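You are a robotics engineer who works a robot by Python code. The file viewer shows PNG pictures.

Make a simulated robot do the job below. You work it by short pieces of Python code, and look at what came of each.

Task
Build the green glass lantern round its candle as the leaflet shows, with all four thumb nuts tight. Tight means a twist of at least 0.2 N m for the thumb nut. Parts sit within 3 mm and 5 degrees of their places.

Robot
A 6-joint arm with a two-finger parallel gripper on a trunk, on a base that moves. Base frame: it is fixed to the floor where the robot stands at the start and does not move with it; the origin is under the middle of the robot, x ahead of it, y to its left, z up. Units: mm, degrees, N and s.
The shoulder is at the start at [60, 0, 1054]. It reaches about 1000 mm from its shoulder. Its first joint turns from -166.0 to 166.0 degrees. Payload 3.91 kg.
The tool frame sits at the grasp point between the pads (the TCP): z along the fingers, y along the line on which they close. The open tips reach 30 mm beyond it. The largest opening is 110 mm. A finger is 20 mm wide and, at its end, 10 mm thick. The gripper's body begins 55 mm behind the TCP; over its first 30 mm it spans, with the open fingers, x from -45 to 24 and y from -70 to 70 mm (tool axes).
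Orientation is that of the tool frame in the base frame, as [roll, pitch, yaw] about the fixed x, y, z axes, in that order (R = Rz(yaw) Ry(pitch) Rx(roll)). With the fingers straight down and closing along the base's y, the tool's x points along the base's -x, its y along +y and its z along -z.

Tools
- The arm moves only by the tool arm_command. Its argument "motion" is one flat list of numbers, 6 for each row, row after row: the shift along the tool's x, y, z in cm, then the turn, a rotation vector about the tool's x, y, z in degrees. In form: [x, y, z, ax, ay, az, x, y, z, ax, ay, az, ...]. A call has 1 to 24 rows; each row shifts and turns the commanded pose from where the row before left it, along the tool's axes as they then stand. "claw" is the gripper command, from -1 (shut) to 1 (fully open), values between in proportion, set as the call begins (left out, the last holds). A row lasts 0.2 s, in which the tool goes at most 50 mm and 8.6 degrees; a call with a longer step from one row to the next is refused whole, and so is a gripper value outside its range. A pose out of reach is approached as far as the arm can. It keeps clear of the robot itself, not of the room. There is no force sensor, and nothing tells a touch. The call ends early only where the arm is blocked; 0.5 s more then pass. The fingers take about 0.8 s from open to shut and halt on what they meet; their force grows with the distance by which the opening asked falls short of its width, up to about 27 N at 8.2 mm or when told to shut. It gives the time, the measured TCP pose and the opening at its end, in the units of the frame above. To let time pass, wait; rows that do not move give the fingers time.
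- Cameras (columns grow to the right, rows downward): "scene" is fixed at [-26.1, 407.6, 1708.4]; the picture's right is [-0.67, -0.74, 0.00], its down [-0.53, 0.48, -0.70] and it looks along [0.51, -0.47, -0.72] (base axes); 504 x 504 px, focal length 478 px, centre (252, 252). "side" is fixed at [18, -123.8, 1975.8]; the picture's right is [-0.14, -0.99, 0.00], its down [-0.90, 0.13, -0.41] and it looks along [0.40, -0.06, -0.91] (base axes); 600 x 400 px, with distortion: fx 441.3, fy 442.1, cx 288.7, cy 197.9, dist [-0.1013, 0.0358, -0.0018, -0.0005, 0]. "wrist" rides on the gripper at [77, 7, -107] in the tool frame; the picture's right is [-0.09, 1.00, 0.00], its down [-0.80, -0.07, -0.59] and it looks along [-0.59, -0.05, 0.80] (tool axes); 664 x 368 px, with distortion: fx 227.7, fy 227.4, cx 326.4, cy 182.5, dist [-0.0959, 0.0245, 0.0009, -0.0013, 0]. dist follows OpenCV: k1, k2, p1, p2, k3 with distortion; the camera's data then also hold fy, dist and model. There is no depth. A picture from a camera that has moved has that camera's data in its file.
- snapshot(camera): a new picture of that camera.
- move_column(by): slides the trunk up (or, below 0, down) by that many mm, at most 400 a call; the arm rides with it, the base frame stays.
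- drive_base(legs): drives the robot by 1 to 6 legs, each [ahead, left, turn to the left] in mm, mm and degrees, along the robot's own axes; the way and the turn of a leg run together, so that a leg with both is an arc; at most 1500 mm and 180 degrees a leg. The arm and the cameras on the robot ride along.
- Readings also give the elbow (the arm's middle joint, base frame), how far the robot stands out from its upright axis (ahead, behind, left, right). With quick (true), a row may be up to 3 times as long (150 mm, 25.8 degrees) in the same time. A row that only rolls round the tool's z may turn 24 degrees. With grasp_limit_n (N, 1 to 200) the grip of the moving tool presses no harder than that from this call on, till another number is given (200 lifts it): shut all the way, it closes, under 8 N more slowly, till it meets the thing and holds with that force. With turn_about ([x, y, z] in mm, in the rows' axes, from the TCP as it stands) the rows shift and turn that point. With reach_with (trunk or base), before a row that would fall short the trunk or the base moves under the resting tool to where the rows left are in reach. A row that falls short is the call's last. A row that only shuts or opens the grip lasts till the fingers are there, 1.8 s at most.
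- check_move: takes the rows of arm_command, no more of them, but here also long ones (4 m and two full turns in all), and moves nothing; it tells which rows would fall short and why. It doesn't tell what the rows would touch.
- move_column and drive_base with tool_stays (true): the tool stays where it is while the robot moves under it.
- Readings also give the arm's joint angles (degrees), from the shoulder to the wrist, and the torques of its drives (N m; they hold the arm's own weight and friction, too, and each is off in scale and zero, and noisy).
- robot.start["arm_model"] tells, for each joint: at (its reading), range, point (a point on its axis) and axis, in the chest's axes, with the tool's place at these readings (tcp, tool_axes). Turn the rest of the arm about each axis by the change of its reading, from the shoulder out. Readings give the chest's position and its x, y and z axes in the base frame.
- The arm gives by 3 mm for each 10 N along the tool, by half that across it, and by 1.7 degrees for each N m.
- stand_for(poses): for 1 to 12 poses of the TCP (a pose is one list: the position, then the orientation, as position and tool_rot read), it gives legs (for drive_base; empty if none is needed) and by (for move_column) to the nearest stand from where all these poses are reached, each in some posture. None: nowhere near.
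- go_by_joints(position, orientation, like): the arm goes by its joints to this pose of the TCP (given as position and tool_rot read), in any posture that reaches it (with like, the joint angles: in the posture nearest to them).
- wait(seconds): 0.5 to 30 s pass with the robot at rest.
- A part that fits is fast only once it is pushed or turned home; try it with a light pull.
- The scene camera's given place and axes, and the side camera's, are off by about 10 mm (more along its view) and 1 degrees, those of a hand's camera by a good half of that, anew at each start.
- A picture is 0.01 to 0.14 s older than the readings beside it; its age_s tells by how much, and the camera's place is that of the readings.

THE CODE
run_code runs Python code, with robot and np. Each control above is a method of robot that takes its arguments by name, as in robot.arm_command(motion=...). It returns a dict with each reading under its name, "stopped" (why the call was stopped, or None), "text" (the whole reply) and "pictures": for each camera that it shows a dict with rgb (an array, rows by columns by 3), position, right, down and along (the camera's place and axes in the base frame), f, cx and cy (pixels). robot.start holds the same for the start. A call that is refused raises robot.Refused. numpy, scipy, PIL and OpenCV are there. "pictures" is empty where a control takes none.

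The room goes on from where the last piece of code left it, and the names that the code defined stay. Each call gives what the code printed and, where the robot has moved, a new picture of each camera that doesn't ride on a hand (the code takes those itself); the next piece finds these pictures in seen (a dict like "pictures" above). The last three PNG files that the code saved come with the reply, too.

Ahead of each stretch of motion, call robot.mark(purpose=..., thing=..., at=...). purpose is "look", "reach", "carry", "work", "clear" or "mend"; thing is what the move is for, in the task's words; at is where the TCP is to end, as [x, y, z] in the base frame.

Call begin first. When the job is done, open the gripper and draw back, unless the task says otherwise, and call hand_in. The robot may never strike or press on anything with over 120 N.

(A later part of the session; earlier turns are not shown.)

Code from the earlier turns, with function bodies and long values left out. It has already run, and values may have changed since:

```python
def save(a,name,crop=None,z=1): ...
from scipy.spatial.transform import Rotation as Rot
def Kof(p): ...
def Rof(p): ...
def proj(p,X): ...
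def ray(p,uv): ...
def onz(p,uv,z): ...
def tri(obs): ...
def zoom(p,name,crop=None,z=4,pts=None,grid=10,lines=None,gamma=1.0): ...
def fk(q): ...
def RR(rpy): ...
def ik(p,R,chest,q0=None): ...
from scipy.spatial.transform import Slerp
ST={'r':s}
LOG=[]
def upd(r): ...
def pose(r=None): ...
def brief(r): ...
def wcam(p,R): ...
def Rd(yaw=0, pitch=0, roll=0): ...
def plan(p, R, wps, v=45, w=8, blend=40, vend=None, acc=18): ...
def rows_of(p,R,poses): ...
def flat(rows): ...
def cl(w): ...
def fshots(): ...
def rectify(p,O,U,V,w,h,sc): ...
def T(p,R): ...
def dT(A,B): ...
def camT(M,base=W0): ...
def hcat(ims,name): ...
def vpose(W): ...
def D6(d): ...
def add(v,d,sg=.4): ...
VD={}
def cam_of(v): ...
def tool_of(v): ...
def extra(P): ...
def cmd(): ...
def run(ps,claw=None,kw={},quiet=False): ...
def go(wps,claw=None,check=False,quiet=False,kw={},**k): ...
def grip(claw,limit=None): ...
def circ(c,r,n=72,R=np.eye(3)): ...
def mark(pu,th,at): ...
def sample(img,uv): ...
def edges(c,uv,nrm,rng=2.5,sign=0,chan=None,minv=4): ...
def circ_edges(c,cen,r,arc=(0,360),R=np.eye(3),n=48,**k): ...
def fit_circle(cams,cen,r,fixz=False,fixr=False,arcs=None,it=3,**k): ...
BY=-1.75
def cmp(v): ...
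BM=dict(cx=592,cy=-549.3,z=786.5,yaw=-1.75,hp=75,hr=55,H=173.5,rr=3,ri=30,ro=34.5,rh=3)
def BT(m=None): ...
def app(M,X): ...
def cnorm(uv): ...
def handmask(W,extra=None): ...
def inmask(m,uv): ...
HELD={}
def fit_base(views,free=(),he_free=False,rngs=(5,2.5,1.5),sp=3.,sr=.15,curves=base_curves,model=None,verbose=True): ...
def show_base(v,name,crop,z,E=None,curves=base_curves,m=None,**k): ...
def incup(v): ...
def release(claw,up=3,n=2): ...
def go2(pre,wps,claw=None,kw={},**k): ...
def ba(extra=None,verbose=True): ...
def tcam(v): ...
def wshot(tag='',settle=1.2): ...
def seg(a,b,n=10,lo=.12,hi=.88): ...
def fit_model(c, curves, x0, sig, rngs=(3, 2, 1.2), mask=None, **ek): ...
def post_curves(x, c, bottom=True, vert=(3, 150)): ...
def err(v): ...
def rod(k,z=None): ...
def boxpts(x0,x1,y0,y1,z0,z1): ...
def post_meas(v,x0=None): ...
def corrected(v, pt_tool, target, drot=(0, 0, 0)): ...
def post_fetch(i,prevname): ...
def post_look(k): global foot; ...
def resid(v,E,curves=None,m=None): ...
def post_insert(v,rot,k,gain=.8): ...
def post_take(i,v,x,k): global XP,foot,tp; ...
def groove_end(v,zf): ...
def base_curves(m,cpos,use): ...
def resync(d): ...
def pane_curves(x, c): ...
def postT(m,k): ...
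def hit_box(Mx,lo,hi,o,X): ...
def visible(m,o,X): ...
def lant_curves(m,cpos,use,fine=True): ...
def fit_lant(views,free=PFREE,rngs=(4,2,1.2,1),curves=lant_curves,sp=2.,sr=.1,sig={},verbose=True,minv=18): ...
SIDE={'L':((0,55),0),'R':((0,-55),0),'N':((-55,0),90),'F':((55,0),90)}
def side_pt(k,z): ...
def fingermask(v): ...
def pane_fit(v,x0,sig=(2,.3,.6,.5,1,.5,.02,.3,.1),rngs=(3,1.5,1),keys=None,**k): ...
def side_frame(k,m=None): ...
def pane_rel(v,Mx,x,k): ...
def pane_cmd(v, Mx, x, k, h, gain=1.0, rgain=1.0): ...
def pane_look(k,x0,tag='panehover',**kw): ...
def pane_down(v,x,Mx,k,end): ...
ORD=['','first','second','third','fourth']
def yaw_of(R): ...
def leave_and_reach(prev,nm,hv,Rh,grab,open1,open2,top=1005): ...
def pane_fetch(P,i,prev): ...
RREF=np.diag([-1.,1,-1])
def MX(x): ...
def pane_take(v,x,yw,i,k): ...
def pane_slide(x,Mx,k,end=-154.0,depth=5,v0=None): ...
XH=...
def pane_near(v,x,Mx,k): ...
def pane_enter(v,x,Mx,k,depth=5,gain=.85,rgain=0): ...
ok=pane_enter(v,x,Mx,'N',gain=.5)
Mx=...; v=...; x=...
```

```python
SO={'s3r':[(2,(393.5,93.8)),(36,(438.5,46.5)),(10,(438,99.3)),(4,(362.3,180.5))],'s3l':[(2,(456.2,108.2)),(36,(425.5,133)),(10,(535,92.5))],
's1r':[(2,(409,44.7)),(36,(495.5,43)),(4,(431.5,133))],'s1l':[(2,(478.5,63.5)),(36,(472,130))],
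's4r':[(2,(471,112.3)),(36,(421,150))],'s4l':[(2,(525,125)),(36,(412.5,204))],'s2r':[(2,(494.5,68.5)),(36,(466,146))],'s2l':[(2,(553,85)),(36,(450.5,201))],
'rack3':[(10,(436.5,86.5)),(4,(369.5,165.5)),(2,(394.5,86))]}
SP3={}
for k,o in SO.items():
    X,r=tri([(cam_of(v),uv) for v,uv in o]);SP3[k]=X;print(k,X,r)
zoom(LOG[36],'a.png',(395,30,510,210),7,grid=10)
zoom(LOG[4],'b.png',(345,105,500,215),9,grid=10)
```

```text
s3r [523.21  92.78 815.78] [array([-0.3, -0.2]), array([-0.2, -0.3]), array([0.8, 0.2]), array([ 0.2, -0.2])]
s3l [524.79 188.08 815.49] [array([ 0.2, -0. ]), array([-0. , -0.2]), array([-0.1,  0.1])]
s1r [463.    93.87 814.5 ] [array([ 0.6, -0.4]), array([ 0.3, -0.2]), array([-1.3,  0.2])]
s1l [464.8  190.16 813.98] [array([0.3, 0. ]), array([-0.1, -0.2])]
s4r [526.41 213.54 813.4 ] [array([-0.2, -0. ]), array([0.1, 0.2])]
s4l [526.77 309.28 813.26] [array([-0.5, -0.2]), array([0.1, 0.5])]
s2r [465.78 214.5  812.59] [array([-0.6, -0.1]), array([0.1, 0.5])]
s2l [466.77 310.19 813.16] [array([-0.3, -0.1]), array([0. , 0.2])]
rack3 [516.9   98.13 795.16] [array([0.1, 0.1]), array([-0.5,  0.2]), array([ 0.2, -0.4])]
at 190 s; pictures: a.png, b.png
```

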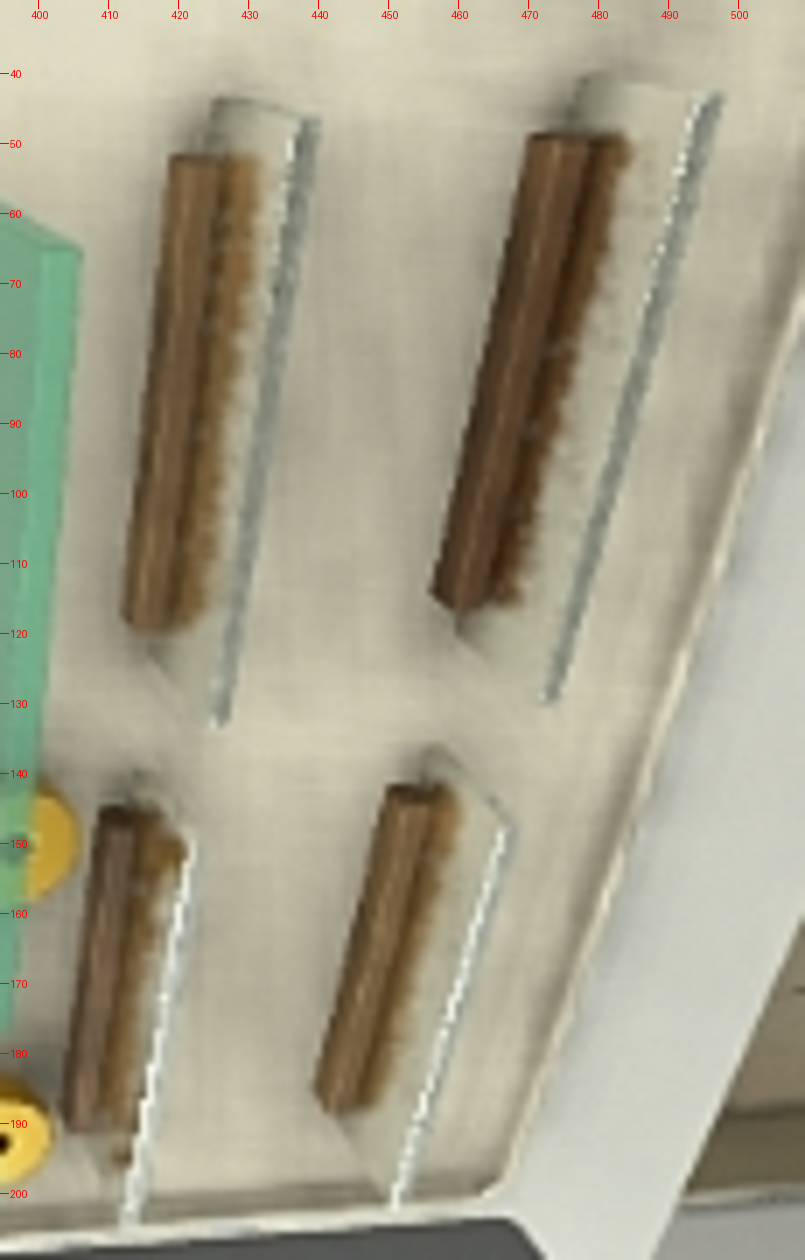

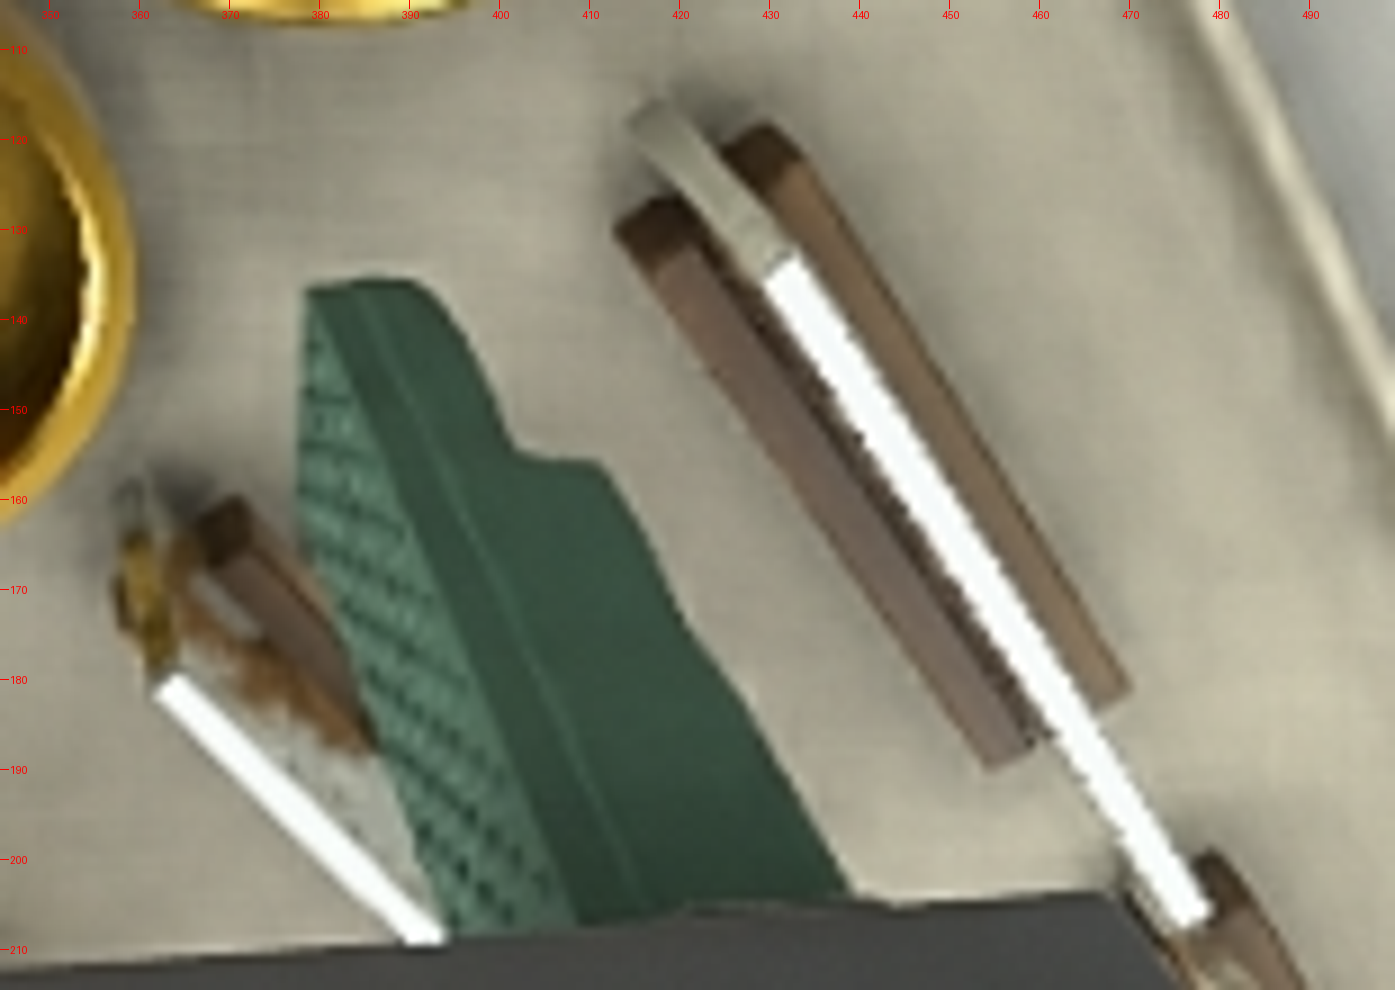

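```python
STR={i:((SP3[f's{j}r']+SP3[f's{j}l'])/2,np.degrees(np.arctan2(*(SP3[f's{j}l']-SP3[f's{j}r'])[1::-1]))) for i,j in ((1,3),(2,1),(3,4),(4,2))}
print(STR)
def strip_curves(x,c):
    Mx=T(x[:3],Rot.from_rotvec(np.radians(x[3:6])).as_matrix()@c['Rref']);w,H,t=x[6:9];cl_=app(np.linalg.inv(Mx),c['position'])[0];sx=np.sign(cl_[0])
    o=pane_curves(x,c);o['endf']=app(Mx,seg([-sx*w,-t,0],[-sx*w,t,0],4,.3,.7));return o
def strip_fetch(i,prev,top=1005):
    c0,yw=STR[i];nm=ORD[i]+' grey strip'
    p,R=cmd()
    mark('clear',prev,[p[0],p[1],top])
    go2([(p+[0,0,1.5],R)]*2,[([p[0],p[1],top],None)],claw=cl(18),quiet=True) if False else go2([(p+[0,0,1.5],R)]*2,[([p[0],p[1],top],None)],claw=cl(18))
    hv=np.r_[c0[:2]+[.7,-.7],868];Rh=Rd(yw)
    mark('reach',nm,np.r_[c0[:2],828.5])
    Rm=Slerp([0,1],Rot.from_matrix([R,Rh]))(.15).as_matrix()
    go([([p[0],-390,top+12],Rm,80),([hv[0],hv[1]-45,915],Rh,45),(hv,None)],claw=cl(24))
    v=wshot('strip');c=cam_of(v);c['Rref']=Rot.from_euler('z',yw,degrees=True).as_matrix()
    cv=lambda x,c:{a:b for a,b in strip_curves(x,c).items() if a in ('topA','topB','endt','endf')}
    x,res,pts=fit_model(c,cv,np.r_[c0[:2],814,0,0,0,47.7,33,2],[2,2,1,.3,.3,1,.02,.3,.05],rngs=(3.5,2,1),chan=(-.5,0,1),mask=handmask(LOG[v]));print(nm,x,res,'tool',tool_of(v)[:3,3])
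    hcat([zoom(c,None,(280,45,370,205),6,grid=5,pts=pts),zoom(c,None,(280,45,370,205),6,grid=5)],'a.png')
    return v,x,yw+x[5]
v,x,yw=strip_fetch(1,'fourth green pane')
```

```text
{1: (array([524.  , 140.43, 815.64]), np.float64(89.05292249456816)), 2: (array([463.9 , 142.02, 814.24]), np.float64(88.92489099802849)), 3: (array([526.59, 261.41, 813.33]), np.float64(89.78167915109819)), 4: (array([466.28, 262.35, 812.88]), np.float64(89.40616360209155))}
t 192.0 pos [534.7, -548.6, 1005.9] open 18.6 rows 7 err [-1.25 -0.15  0.9  -0.06 -0.05  0.26] q [38.3, 41.4, 0.0, 73.6, -0.1, 64.7, -126.6] tau [-0.53, -21.66, 0.55, -6.68, -0.8, -0.03, -0.11]
t 196.7 pos [523.2, 139.5, 867.9] open 23.3 rows 18 err [-1.5  -0.23 -0.1  -0.3  -0.19 -0.25] q [-45.4, 47.3, 0.0, 92.8, -0.6, 39.8, -43.0] tau [-0.82, -20.69, 0.56, -3.77, -0.55, -0.06, -0.13]
first grey strip [523.28 142.03 814.57   0.07   0.     0.1   47.7   33.     1.95] 0.22797717145000265 tool [523.89 139.79 867.83]
at 197 s; pictures: scene, side, a.png
```

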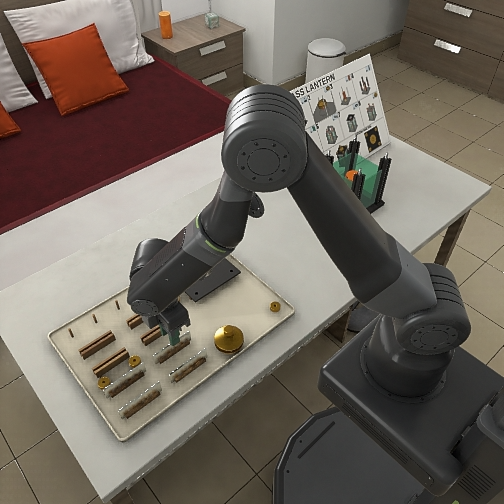

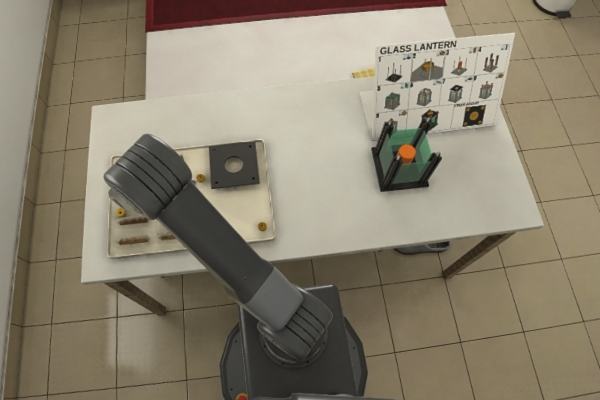

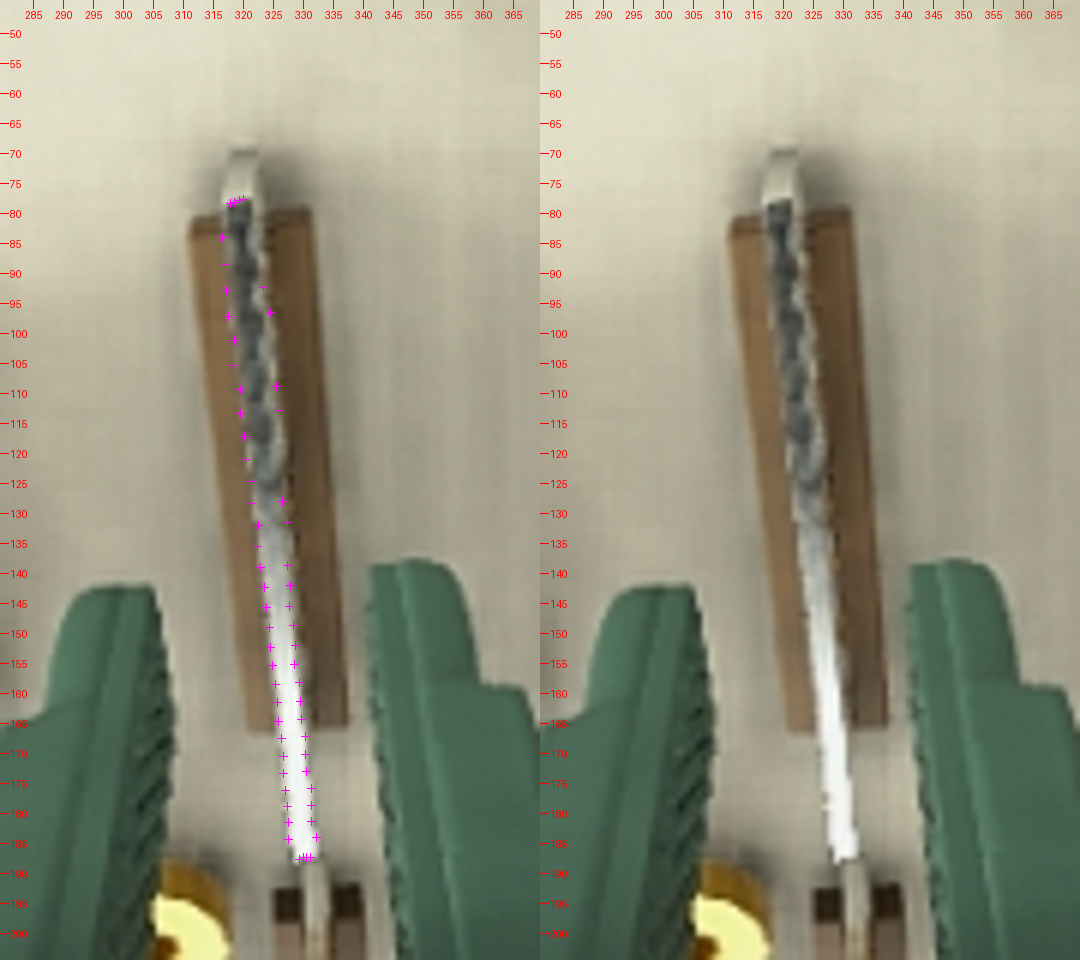

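```python
def strip_grip(v,x,yw):
    e=err(v);tg=np.array([x[0],x[1]+.8,828.8])-e[:3]*[1,1,0]
    go([(tg+[0,0,22],Rd(yw-e[5]),8),(tg,None)],v=18,quiet=True)
    r=grip(-1,22);v=wshot('stripgrip')
    return v,r
v,r=strip_grip(v,x,yw);cmp(v)
x,res,pts,Mx=pane_fit(v,np.r_[0,0,tool_of(v)[2,3]-814.5,0,0,0,47.7,33,2],sig=(2,.3,.4,.3,.3,.4,.02,.3,.1),rngs=(3.5,2,1),keys=('topA','endt','endb','botB'));print(x,res)
tc=tcam(v);tc['Rref']=RREF
hcat([zoom(tc,None,(295,60,355,160),10,grid=5,pts=pts,lines=[proj(tc,X) for X in pane_curves(x,tc).values()]),zoom(tc,None,(295,60,355,160),10,grid=5)],'a.png')
```

```text
t 198.8 pos [522.0, 142.9, 830.6] open 3.4 rows 1 err [-2.09  0.12  1.8  -0.4  -0.3  -0.18] q [-45.7, 52.1, 0.0, 92.6, -0.7, 35.2, -43.1] tau [-1.05, -20.39, 0.47, -3.4, -0.52, -0.33, -0.12]
60 stripgrip read [-2.09  0.12  1.8  -0.4  -0.3  -0.18] cam [-0.25 -0.59 -0.27 -0.34 -0.27 -0.25] fk [-2.53 -0.06  1.35 -0.29 -0.35 -0.02] ba [-0.78 -0.16  0.51]
[ 0.32  0.23 14.85  0.18  0.07  0.19 47.7  33.02  1.9 ] 0.12376180939444469
at 199 s; pictures: scene, side, a.png
```

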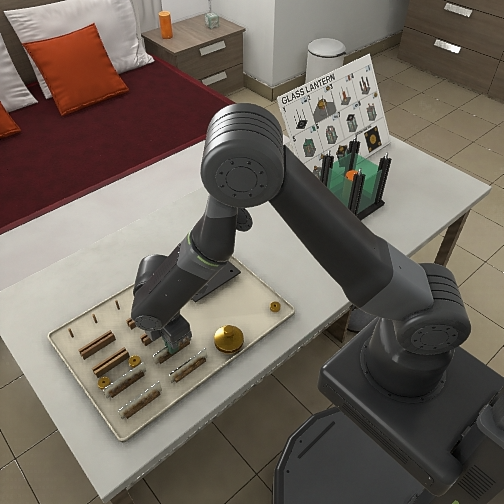

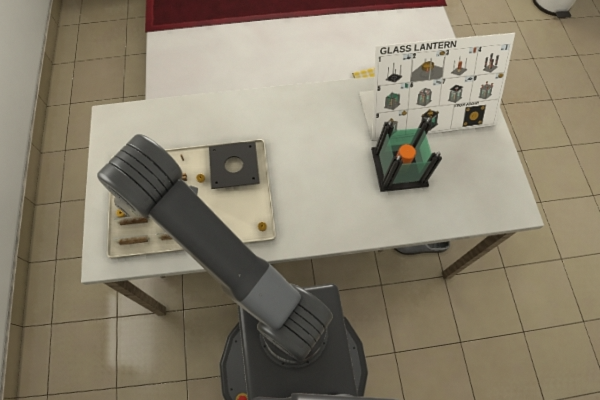

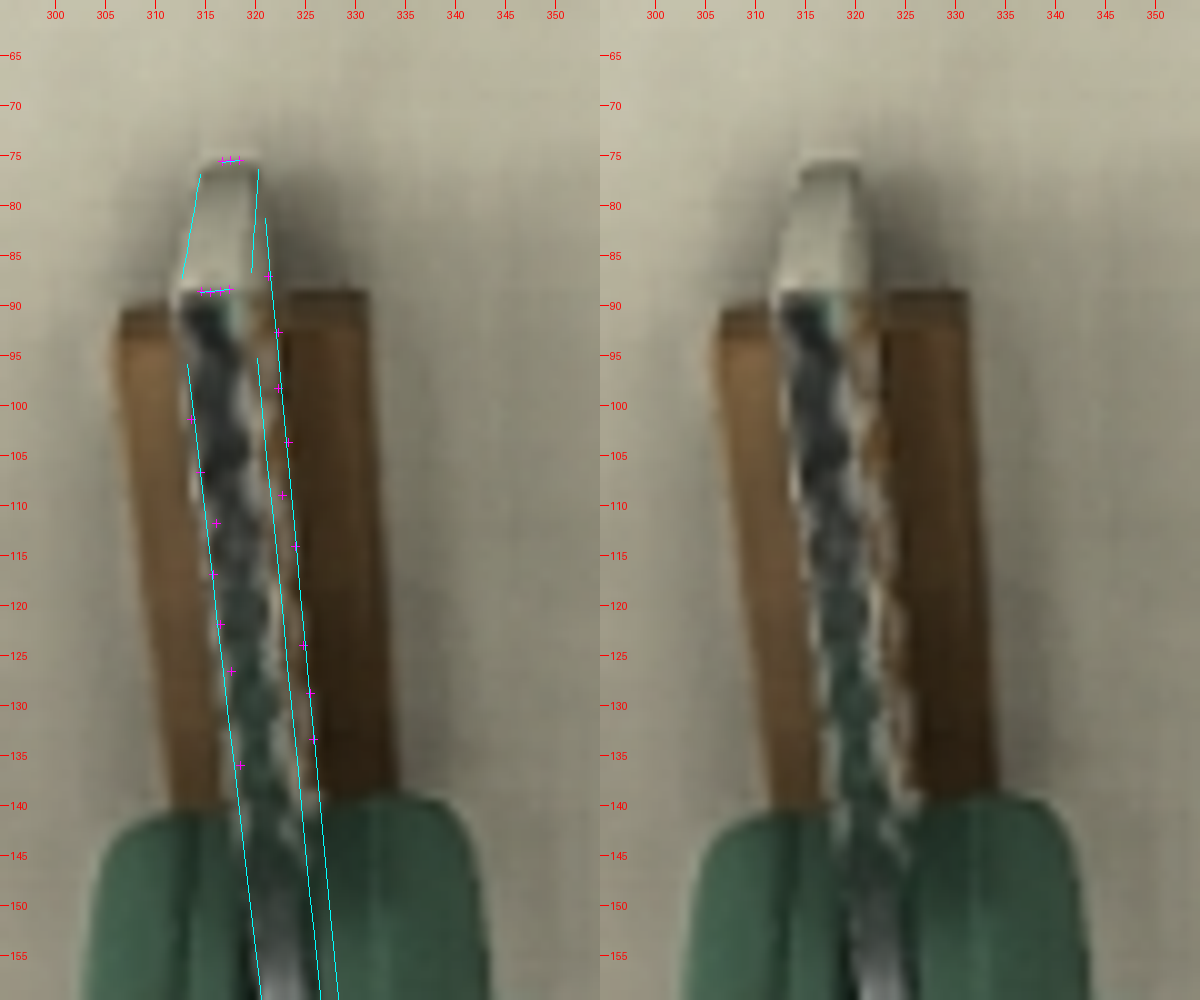

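```python
def strip_x(x): return np.r_[x[0],.05,x[2],0,x[4]*.5,.05,47.7,33,1.97]
def strip_look(k,tag='striphover'):
    x=XH;v=wshot(tag);HELD[v]=[boxpts(x[0]-49,x[0]+49,-3,3,x[2]-1,x[2]+x[7]+2)]
    VD[v]=np.array([2.6,-2.1,-.3,0,0,0]) if SIDE[k][1] else np.array([-.9,-.6,-.6,0,0,0])
    m,E=fit_lant([v]);BM.update(m);Mx=MX(x);F,Mr=pane_rel(v,Mx,x,k)
    xx,res,pts,_=pane_fit(v,x,sig=(1,.3,.1,.3,.2,.4,.02,.1,.05),rngs=(1.5,1),keys=('topA','vA','endt','endb','botB'));print('in-hand check',xx[:6],res)
    show_base(v,'a.png',(100,0,560,215),3.2,E,gamma=.7,curves=lant_curves,m=m)
    tc=tcam(v);tc['Rref']=RREF
    hcat([zoom(tc,None,(295,40,345,140),10,gamma=.6,grid=5,lines=[proj(tc,X) for X in pane_curves(x,tc).values()]),zoom(tc,None,(295,40,345,100),16,gamma=.6,grid=5)],'b.png')
    return v,x,Mx
def strip_carry(i,k):
    x=XH;nm=ORD[i]+' grey strip'
    mark('carry',nm,side_pt(k,119.7+33+x[2]))
    Rh=Rd(BY+SIDE[k][1]);p,R=cmd();hov=side_pt(k,178)-Rh@np.r_[x[0],0,x[2]+33]-([1.3,-1.7,1] if SIDE[k][1] else [-.3,0,1])
    wps=[(p+[0,0,75],None,45),([hov[0],-400,hov[2]+18],Rh,70),(hov+[0,0,18],None,14),(hov,None)]
    go(wps);return strip_look(k)
XH=strip_x(x)
v,x,Mx=strip_carry(1,'N')
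```

```text
t 203.8 pos [534.7, -545.0, 1014.9] open 2.8 rows 20 err [-1.04  0.6   2.36 -0.21 -0.29 -0.05] q [38.1, 40.4, 0.0, 73.9, -0.1, 65.2, -126.4] tau [-0.94, -21.34, 0.55, -6.63, -0.91, -0.1, -0.04]
{'NLx': -0.09, 'NLy': -0.0, 'NLa': -0.04, 'NRx': 0.04, 'NRy': -0.51, 'NRa': -0.16, 'FLx': 0.23, 'FLy': 0.17, 'FLa': 0.12, 'FRx': -0.26, 'FRy': 0.44, 'FRa': -0.62} n 263 med 0.1
61 VD [ 3.1  -1.83  0.78 -0.02  0.01 -0.02] true-cmd [ 0.12 -2.61  1.18 -0.24 -0.26 -0.  ]
gap 98.6 corners [-48.6    1.09  24.4 ] [46.8   0.84 23.96] bottom mid [-0.9   0.96 24.18] top mid [-0.75  1.12 57.18] rot [-0.27  0.27 -0.15]
in-hand check [-0.26 -0.02 14.85 -0.1   0.07 -0.  ] 0.157839480305346
at 204 s; pictures: scene, side, a.png, b.png
```

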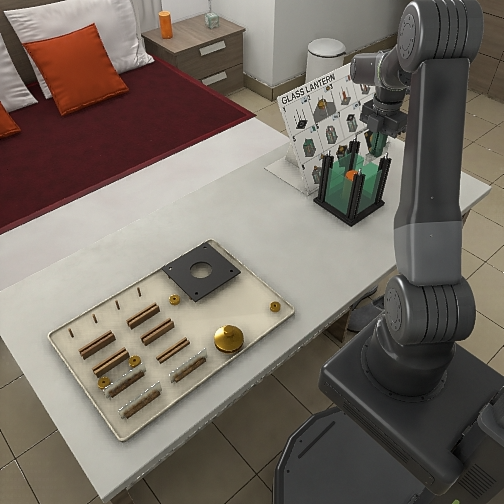

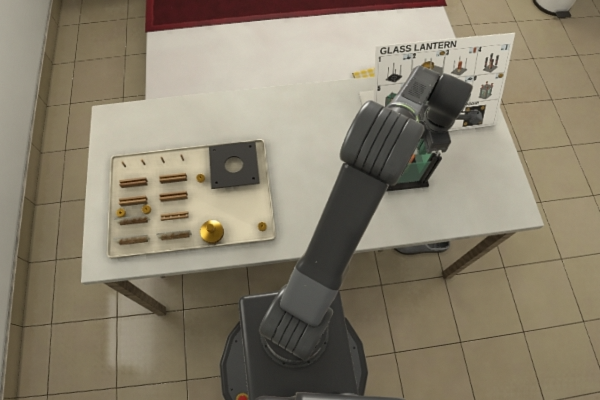

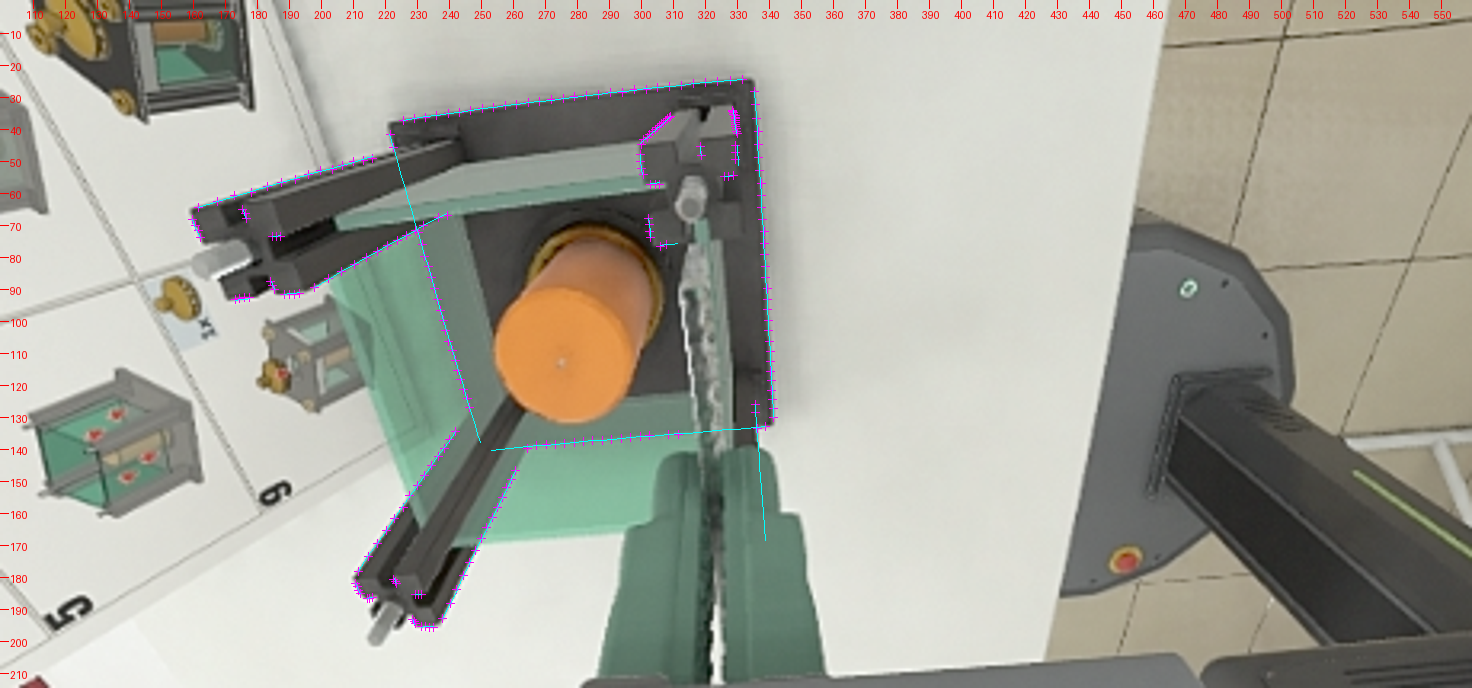

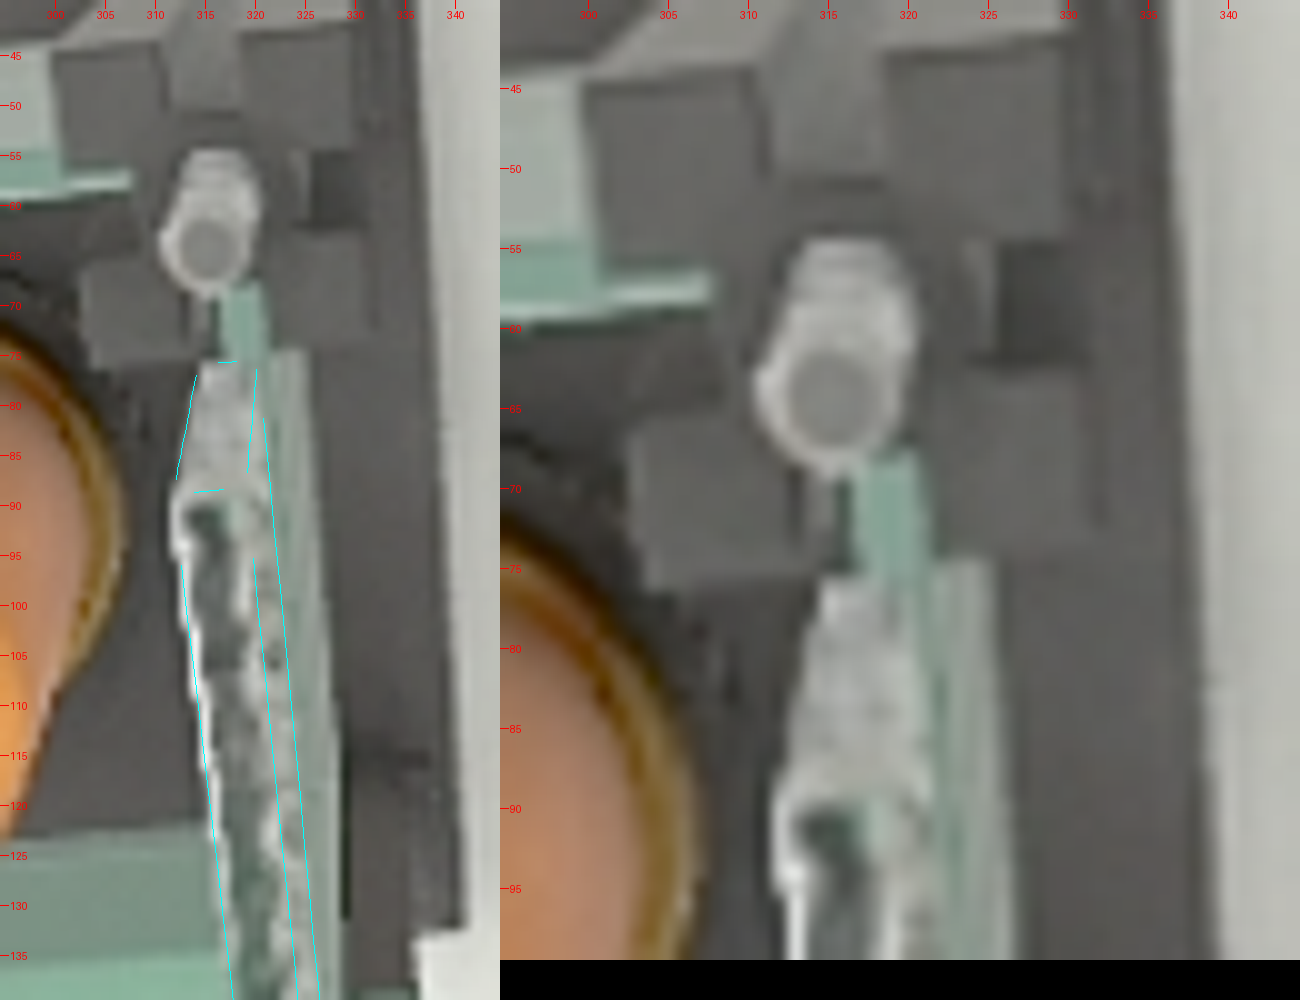

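```python
XH[0]=.1
def strip_near(v,k):
    x=XH;Mx=MX(x);p,R=pane_cmd(v,Mx,x,k,3,.85,0)
    go([(p+[0,0,17],R,4),(p,None)],v=9)
    return strip_look(k)
def offs(v,k):
    x=XH;F,gap=side_frame(k);Mr=np.linalg.inv(F)@tool_of(v)@MX(x);cs=app(Mr,[[-x[6],0,-x[7]],[x[6],0,-x[7]]]);return abs(cs[:,0].mean()),np.abs(cs[:,1]).max()
def strip_in(v,k):
    x=XH;Mx=MX(x)
    a,b=offs(v,k)
    if a>1.3 or b>1.1:
        run([pane_cmd(v,Mx,x,k,2,.75,0)]);v,_,_=strip_look(k);a,b=offs(v,k)
        if a>1.3 or b>1.1:print('still off');return v,False
    ok=pane_enter(v,x,Mx,k,depth=4.5,gain=.7)
    if not ok:
        v,_,_=strip_look(k);return v,False
    p,R=cmd();go([(p+[0,0,-35.2+4.5],None)],v=14,vend=(5,6))
    v,_,_=strip_look(k,'stripdown');return v,True
v,x,Mx=strip_near(v,'N')
v,ok=strip_in(v,'N');print(ok)
```

```text
t 204.9 pos [535.4, -543.5, 991.7] open 2.8 rows 3 err [-1.17  1.54  0.34 -0.21 -0.19 -0.05] q [37.9, 42.0, 0.0, 75.0, -0.1, 62.5, -126.2] tau [-0.66, -21.97, 0.52, -6.22, -0.81, -0.16, -0.08]
{'NLx': -0.07, 'NLy': -0.0, 'NLa': -0.03, 'NRx': -0.09, 'NRy': -0.43, 'NRa': 0.01, 'FLx': 0.01, 'FLy': 0.07, 'FLa': 0.05, 'FRx': -0.34, 'FRy': 0.52, 'FRa': -0.43} n 252 med 0.101
62 VD [ 2.11 -2.34 -0.82 -0.01  0.02 -0.04] true-cmd [ 1.35 -1.18  1.38 -0.25 -0.22 -0.01]
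gap 98.6 corners [-46.38  -1.02   3.43] [49.01 -1.12  2.97] bottom mid [ 1.32 -1.07  3.2 ] top mid [ 1.47 -0.94 36.2 ] rot [-0.22  0.27 -0.06]
in-hand check [ 0.24  0.03 14.85 -0.18  0.06  0.  ] 0.17593615871789428
t 205.5 pos [533.5, -544.7, 991.5] open 2.8 rows 1 err [-2.24  1.31  1.34 -0.21 -0.19 -0.05] q [38.0, 42.2, 0.0, 75.1, -0.1, 62.3, -126.3] tau [-0.93, -21.3, 0.54, -6.54, -0.9, -0.15, -0.03]
{'NLx': 0.0, 'NLy': 0.0, 'NLa': 0.0, 'NRx': -0.15, 'NRy': -0.5, 'NRa': -0.06, 'FLx': -0.04, 'FLy': 0.03, 'FLa': -0.03, 'FRx': -0.37, 'FRy': 0.47, 'FRa': -0.65} n 247 med 0.096
63 VD [ 1.97 -1.82 -0.26  0.    0.06 -0.03] true-cmd [ 1.09 -1.    0.88 -0.25 -0.24 -0.01]
gap 98.6 corners [-47.17  -0.03   1.74] [48.23  0.02  1.27] bottom mid [ 0.53 -0.01  1.51] top mid [ 0.69  0.13 34.51] rot [-0.25  0.28  0.03]
in-hand check [-0.16 -0.04 14.85 -0.07  0.12  0.1 ] 0.20007016857008258
t 206.4 pos [535.2, -546.2, 985.8] open 2.8 rows 2 err [-0.52  0.18  1.65 -0.21 -0.19 -0.05] q [38.1, 42.7, 0.0, 75.2, -0.1, 61.6, -126.4] tau [-0.57, -21.51, 0.57, -6.62, -0.81, -0.15, -0.12]
dtau [ 0.36 -0.21  0.03 -0.08  0.09  0.   -0.09]
t 207.4 pos [534.1, -547.4, 954.7] open 2.8 rows 4 err [-1.62 -1.02  1.25 -0.31 -0.19 -0.05] q [38.1, 45.2, 0.0, 76.6, -0.1, 57.8, -126.4] tau [-0.87, -22.57, 0.44, -5.96, -0.67, -0.01, -0.13]
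{'NLx': 0.0, 'NLy': 0.0, 'NLa': 0.0, 'NRx': -0.18, 'NRy': -0.51, 'NRa': 0.22, 'FLx': -0.05, 'FLy': 0.08, 'FLa': -0.01, 'FRx': -0.46, 'FRy': 0.49, 'FRa': -1.0} n 205 med 0.101
64 VD [ 1.62 -1.58 -0.68 -0.04 -0.01 -0.04] true-cmd [ 0.99 -2.15  1.24 -0.27 -0.19 -0.03]
gap 98.7 corners [-48.71   0.03 -34.6 ] [ 46.69   0.11 -35.09] bottom mid [ -1.01   0.07 -34.84] top mid [-0.83  0.19 -1.85] rot [-0.2   0.3   0.05]
in-hand check [-0.24 -0.09 14.85 -0.12  0.06  0.07] 0.10303167836953718
True
at 207 s; pictures: scene, side, a.png, b.png
```

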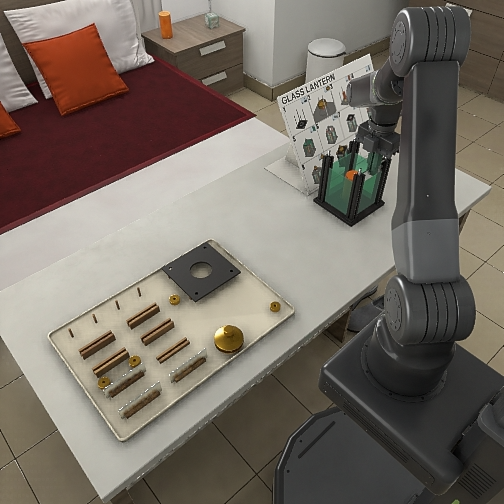

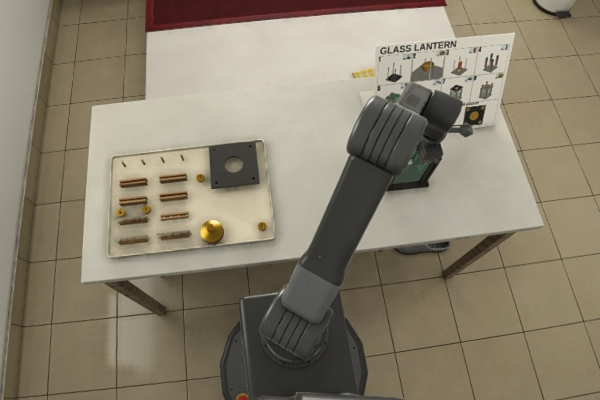

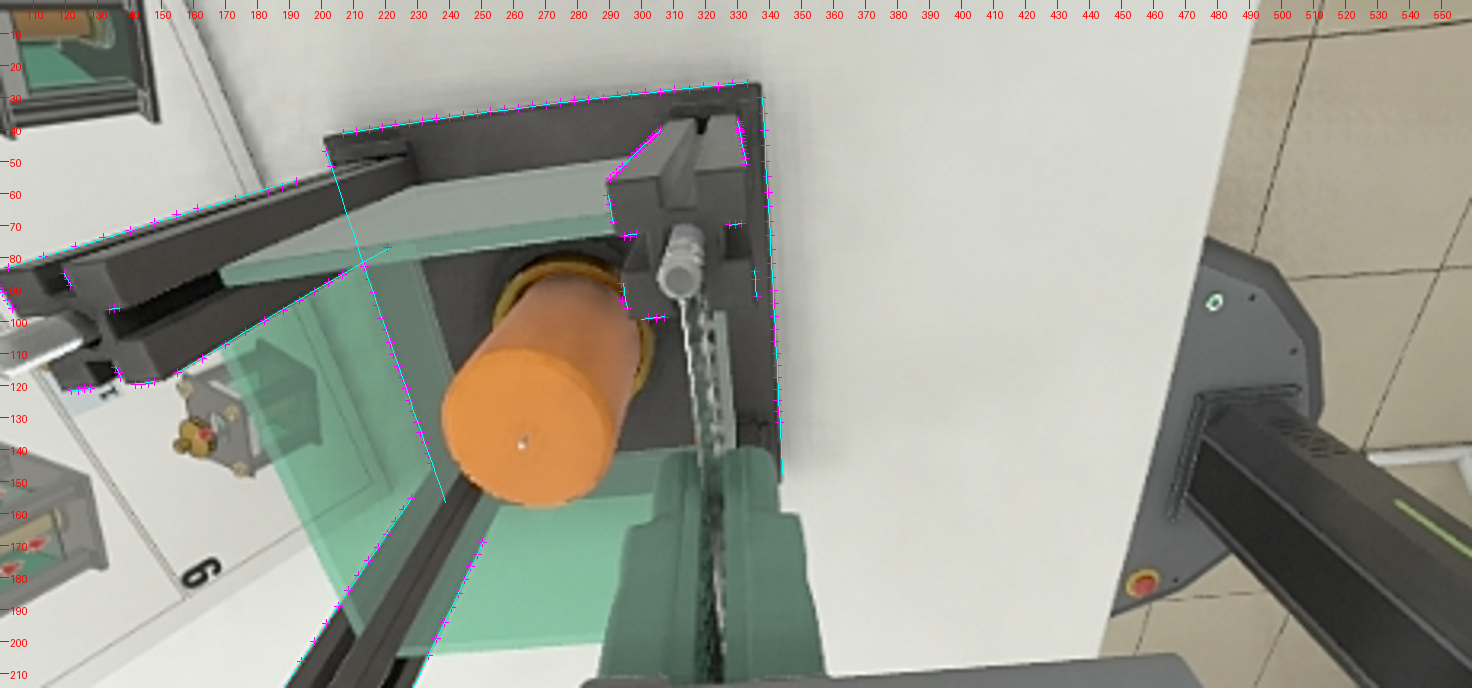

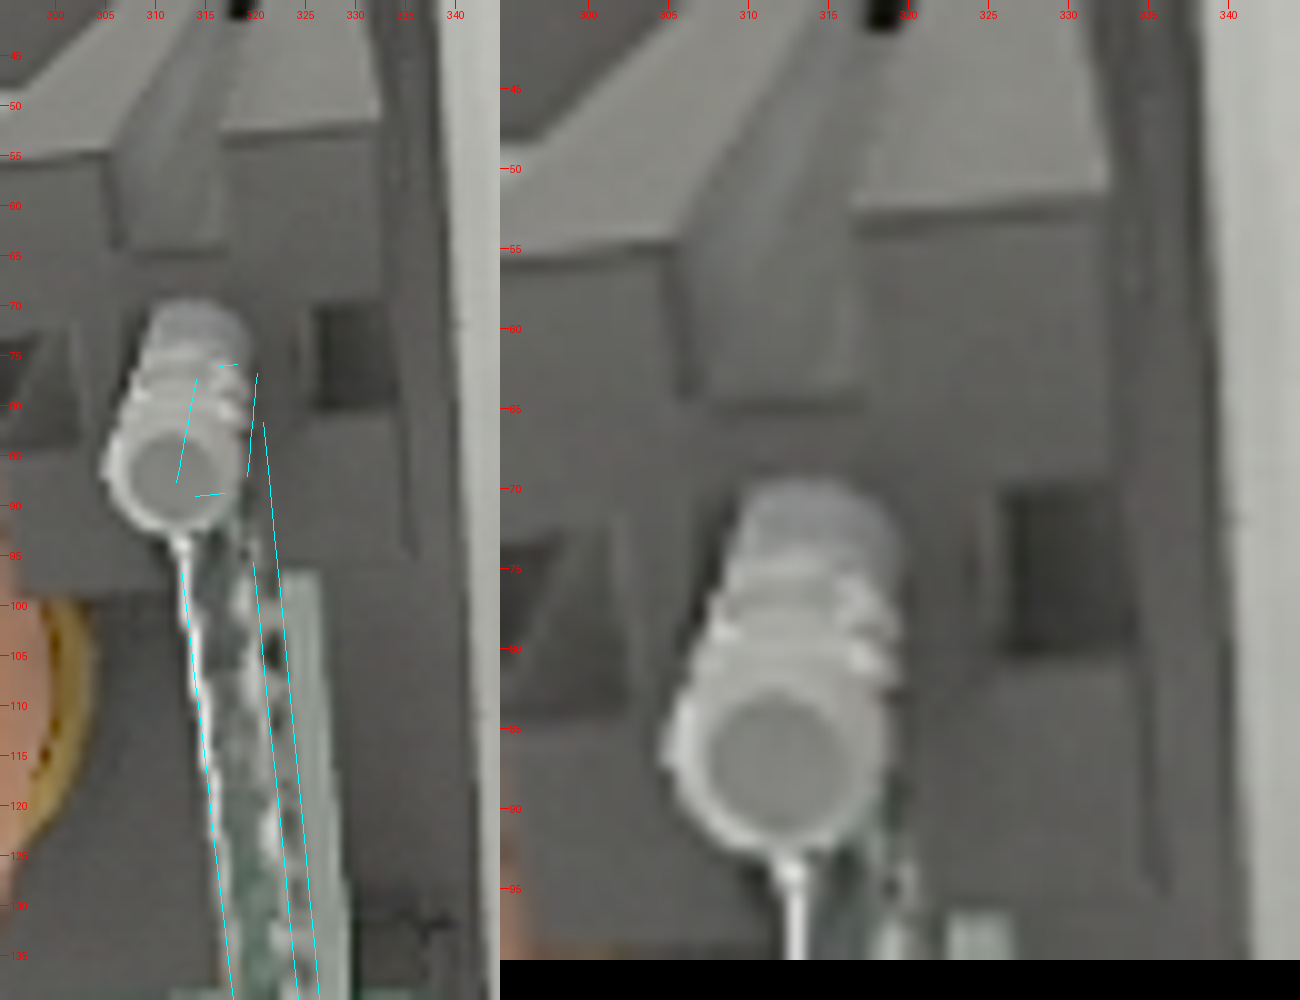

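```python
def strip_cycle(i,prev,k):
    global XH
    v,x,yw=strip_fetch(i,prev,top=1000)
    if np.linalg.norm(x[:2]-STR[i][0][:2])>4.5:print('off');return
    v,r=strip_grip(v,x,yw)
    x,res,pts,Mx=pane_fit(v,np.r_[0,0,tool_of(v)[2,3]-814.5,0,0,0,47.7,33,2],sig=(2,.3,.4,.3,.3,.4,.02,.3,.1),rngs=(4.5,2,1),keys=('topA','endt','endb','botB'));print(x,res)
    tc=tcam(v);tc['Rref']=RREF
    hcat([zoom(tc,None,(295,60,355,160),8,grid=5,pts=pts,lines=[proj(tc,X) for X in pane_curves(x,tc).values()]),zoom(tc,None,(295,60,355,160),8,grid=5)],'c.png')
    if not 2<r['opening']<5:print('BAD GRIP');return
    XH=strip_x(x);XH[0]-=.2
    return strip_carry(i,k)
v,x,Mx=strip_cycle(2,'first grey strip','F')
```

```text
t 208.8 pos [534.4, -545.8, 1001.7] open 17.9 rows 5 err [-1.32  0.58  1.7  -0.21 -0.19 -0.05] q [38.1, 41.6, 0.0, 74.1, -0.1, 63.9, -126.5] tau [-0.47, -20.93, 0.35, -6.67, -0.74, -0.03, -0.11]
t 213.6 pos [465.6, 142.6, 866.4] open 24.0 rows 19 err [ 1.    1.28 -1.6  -0.   -0.1  -0.22] q [-50.9, 44.4, 0.0, 100.5, 0.0, 34.9, -38.0] tau [-0.56, -19.44, 0.58, -3.0, -0.47, -0.14, -0.12]
second grey strip [462.68 142.33 815.57   0.18  -0.    -0.07  47.7   33.     1.98] 0.1980128137442874 tool [465.08 141.9  867.33]
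t 215.8 pos [460.8, 144.0, 829.3] open 2.7 rows 1 err [-1.4   1.45  0.5  -0.2   0.    0.13] q [-51.4, 49.5, 0.0, 100.8, -0.2, 29.8, -37.8] tau [-0.91, -18.9, 0.51, -2.22, -0.21, -0.04, -0.15]
[-1.02 -0.15 14.52  0.36 -0.01  0.15 47.7  32.98  1.88] 0.18746263949744157
t 220.5 pos [643.6, -553.1, 1015.3] open 2.7 rows 21 err [-2.04 -2.6   3.09 -0.   -0.    0.05] q [32.6, 51.0, 0.0, 54.1, 0.1, 74.8, -121.0] tau [-0.84, -25.78, 0.53, -7.28, -0.93, -0.13, -0.05]
{'NLx': -0.11, 'NLy': -0.51, 'NLa': 0.15, 'NRx': 0.0, 'NRy': -0.21, 'NRa': 0.29, 'FLx': 0.32, 'FLy': 0.01, 'FLa': 0.14, 'FRx': -0.13, 'FRy': 0.29, 'FRa': -0.42} n 223 med 0.104
67 VD [ 1.83 -2.54  0.19  0.04 -0.01 -0.  ] true-cmd [ 1.18 -4.62  2.86  0.03 -0.09  0.04]
gap 97.9 corners [-50.75  -0.08  25.83] [44.65  0.33 25.89] bottom mid [-3.05  0.12 25.86] top mid [-3.07  0.17 58.86] rot [-0.09 -0.03  0.25]
in-hand check [-0.86  0.14 14.53  0.24 -0.04  0.05] 0.21028387405069737
at 220 s; pictures: scene, side, c.png, a.png, b.png
```

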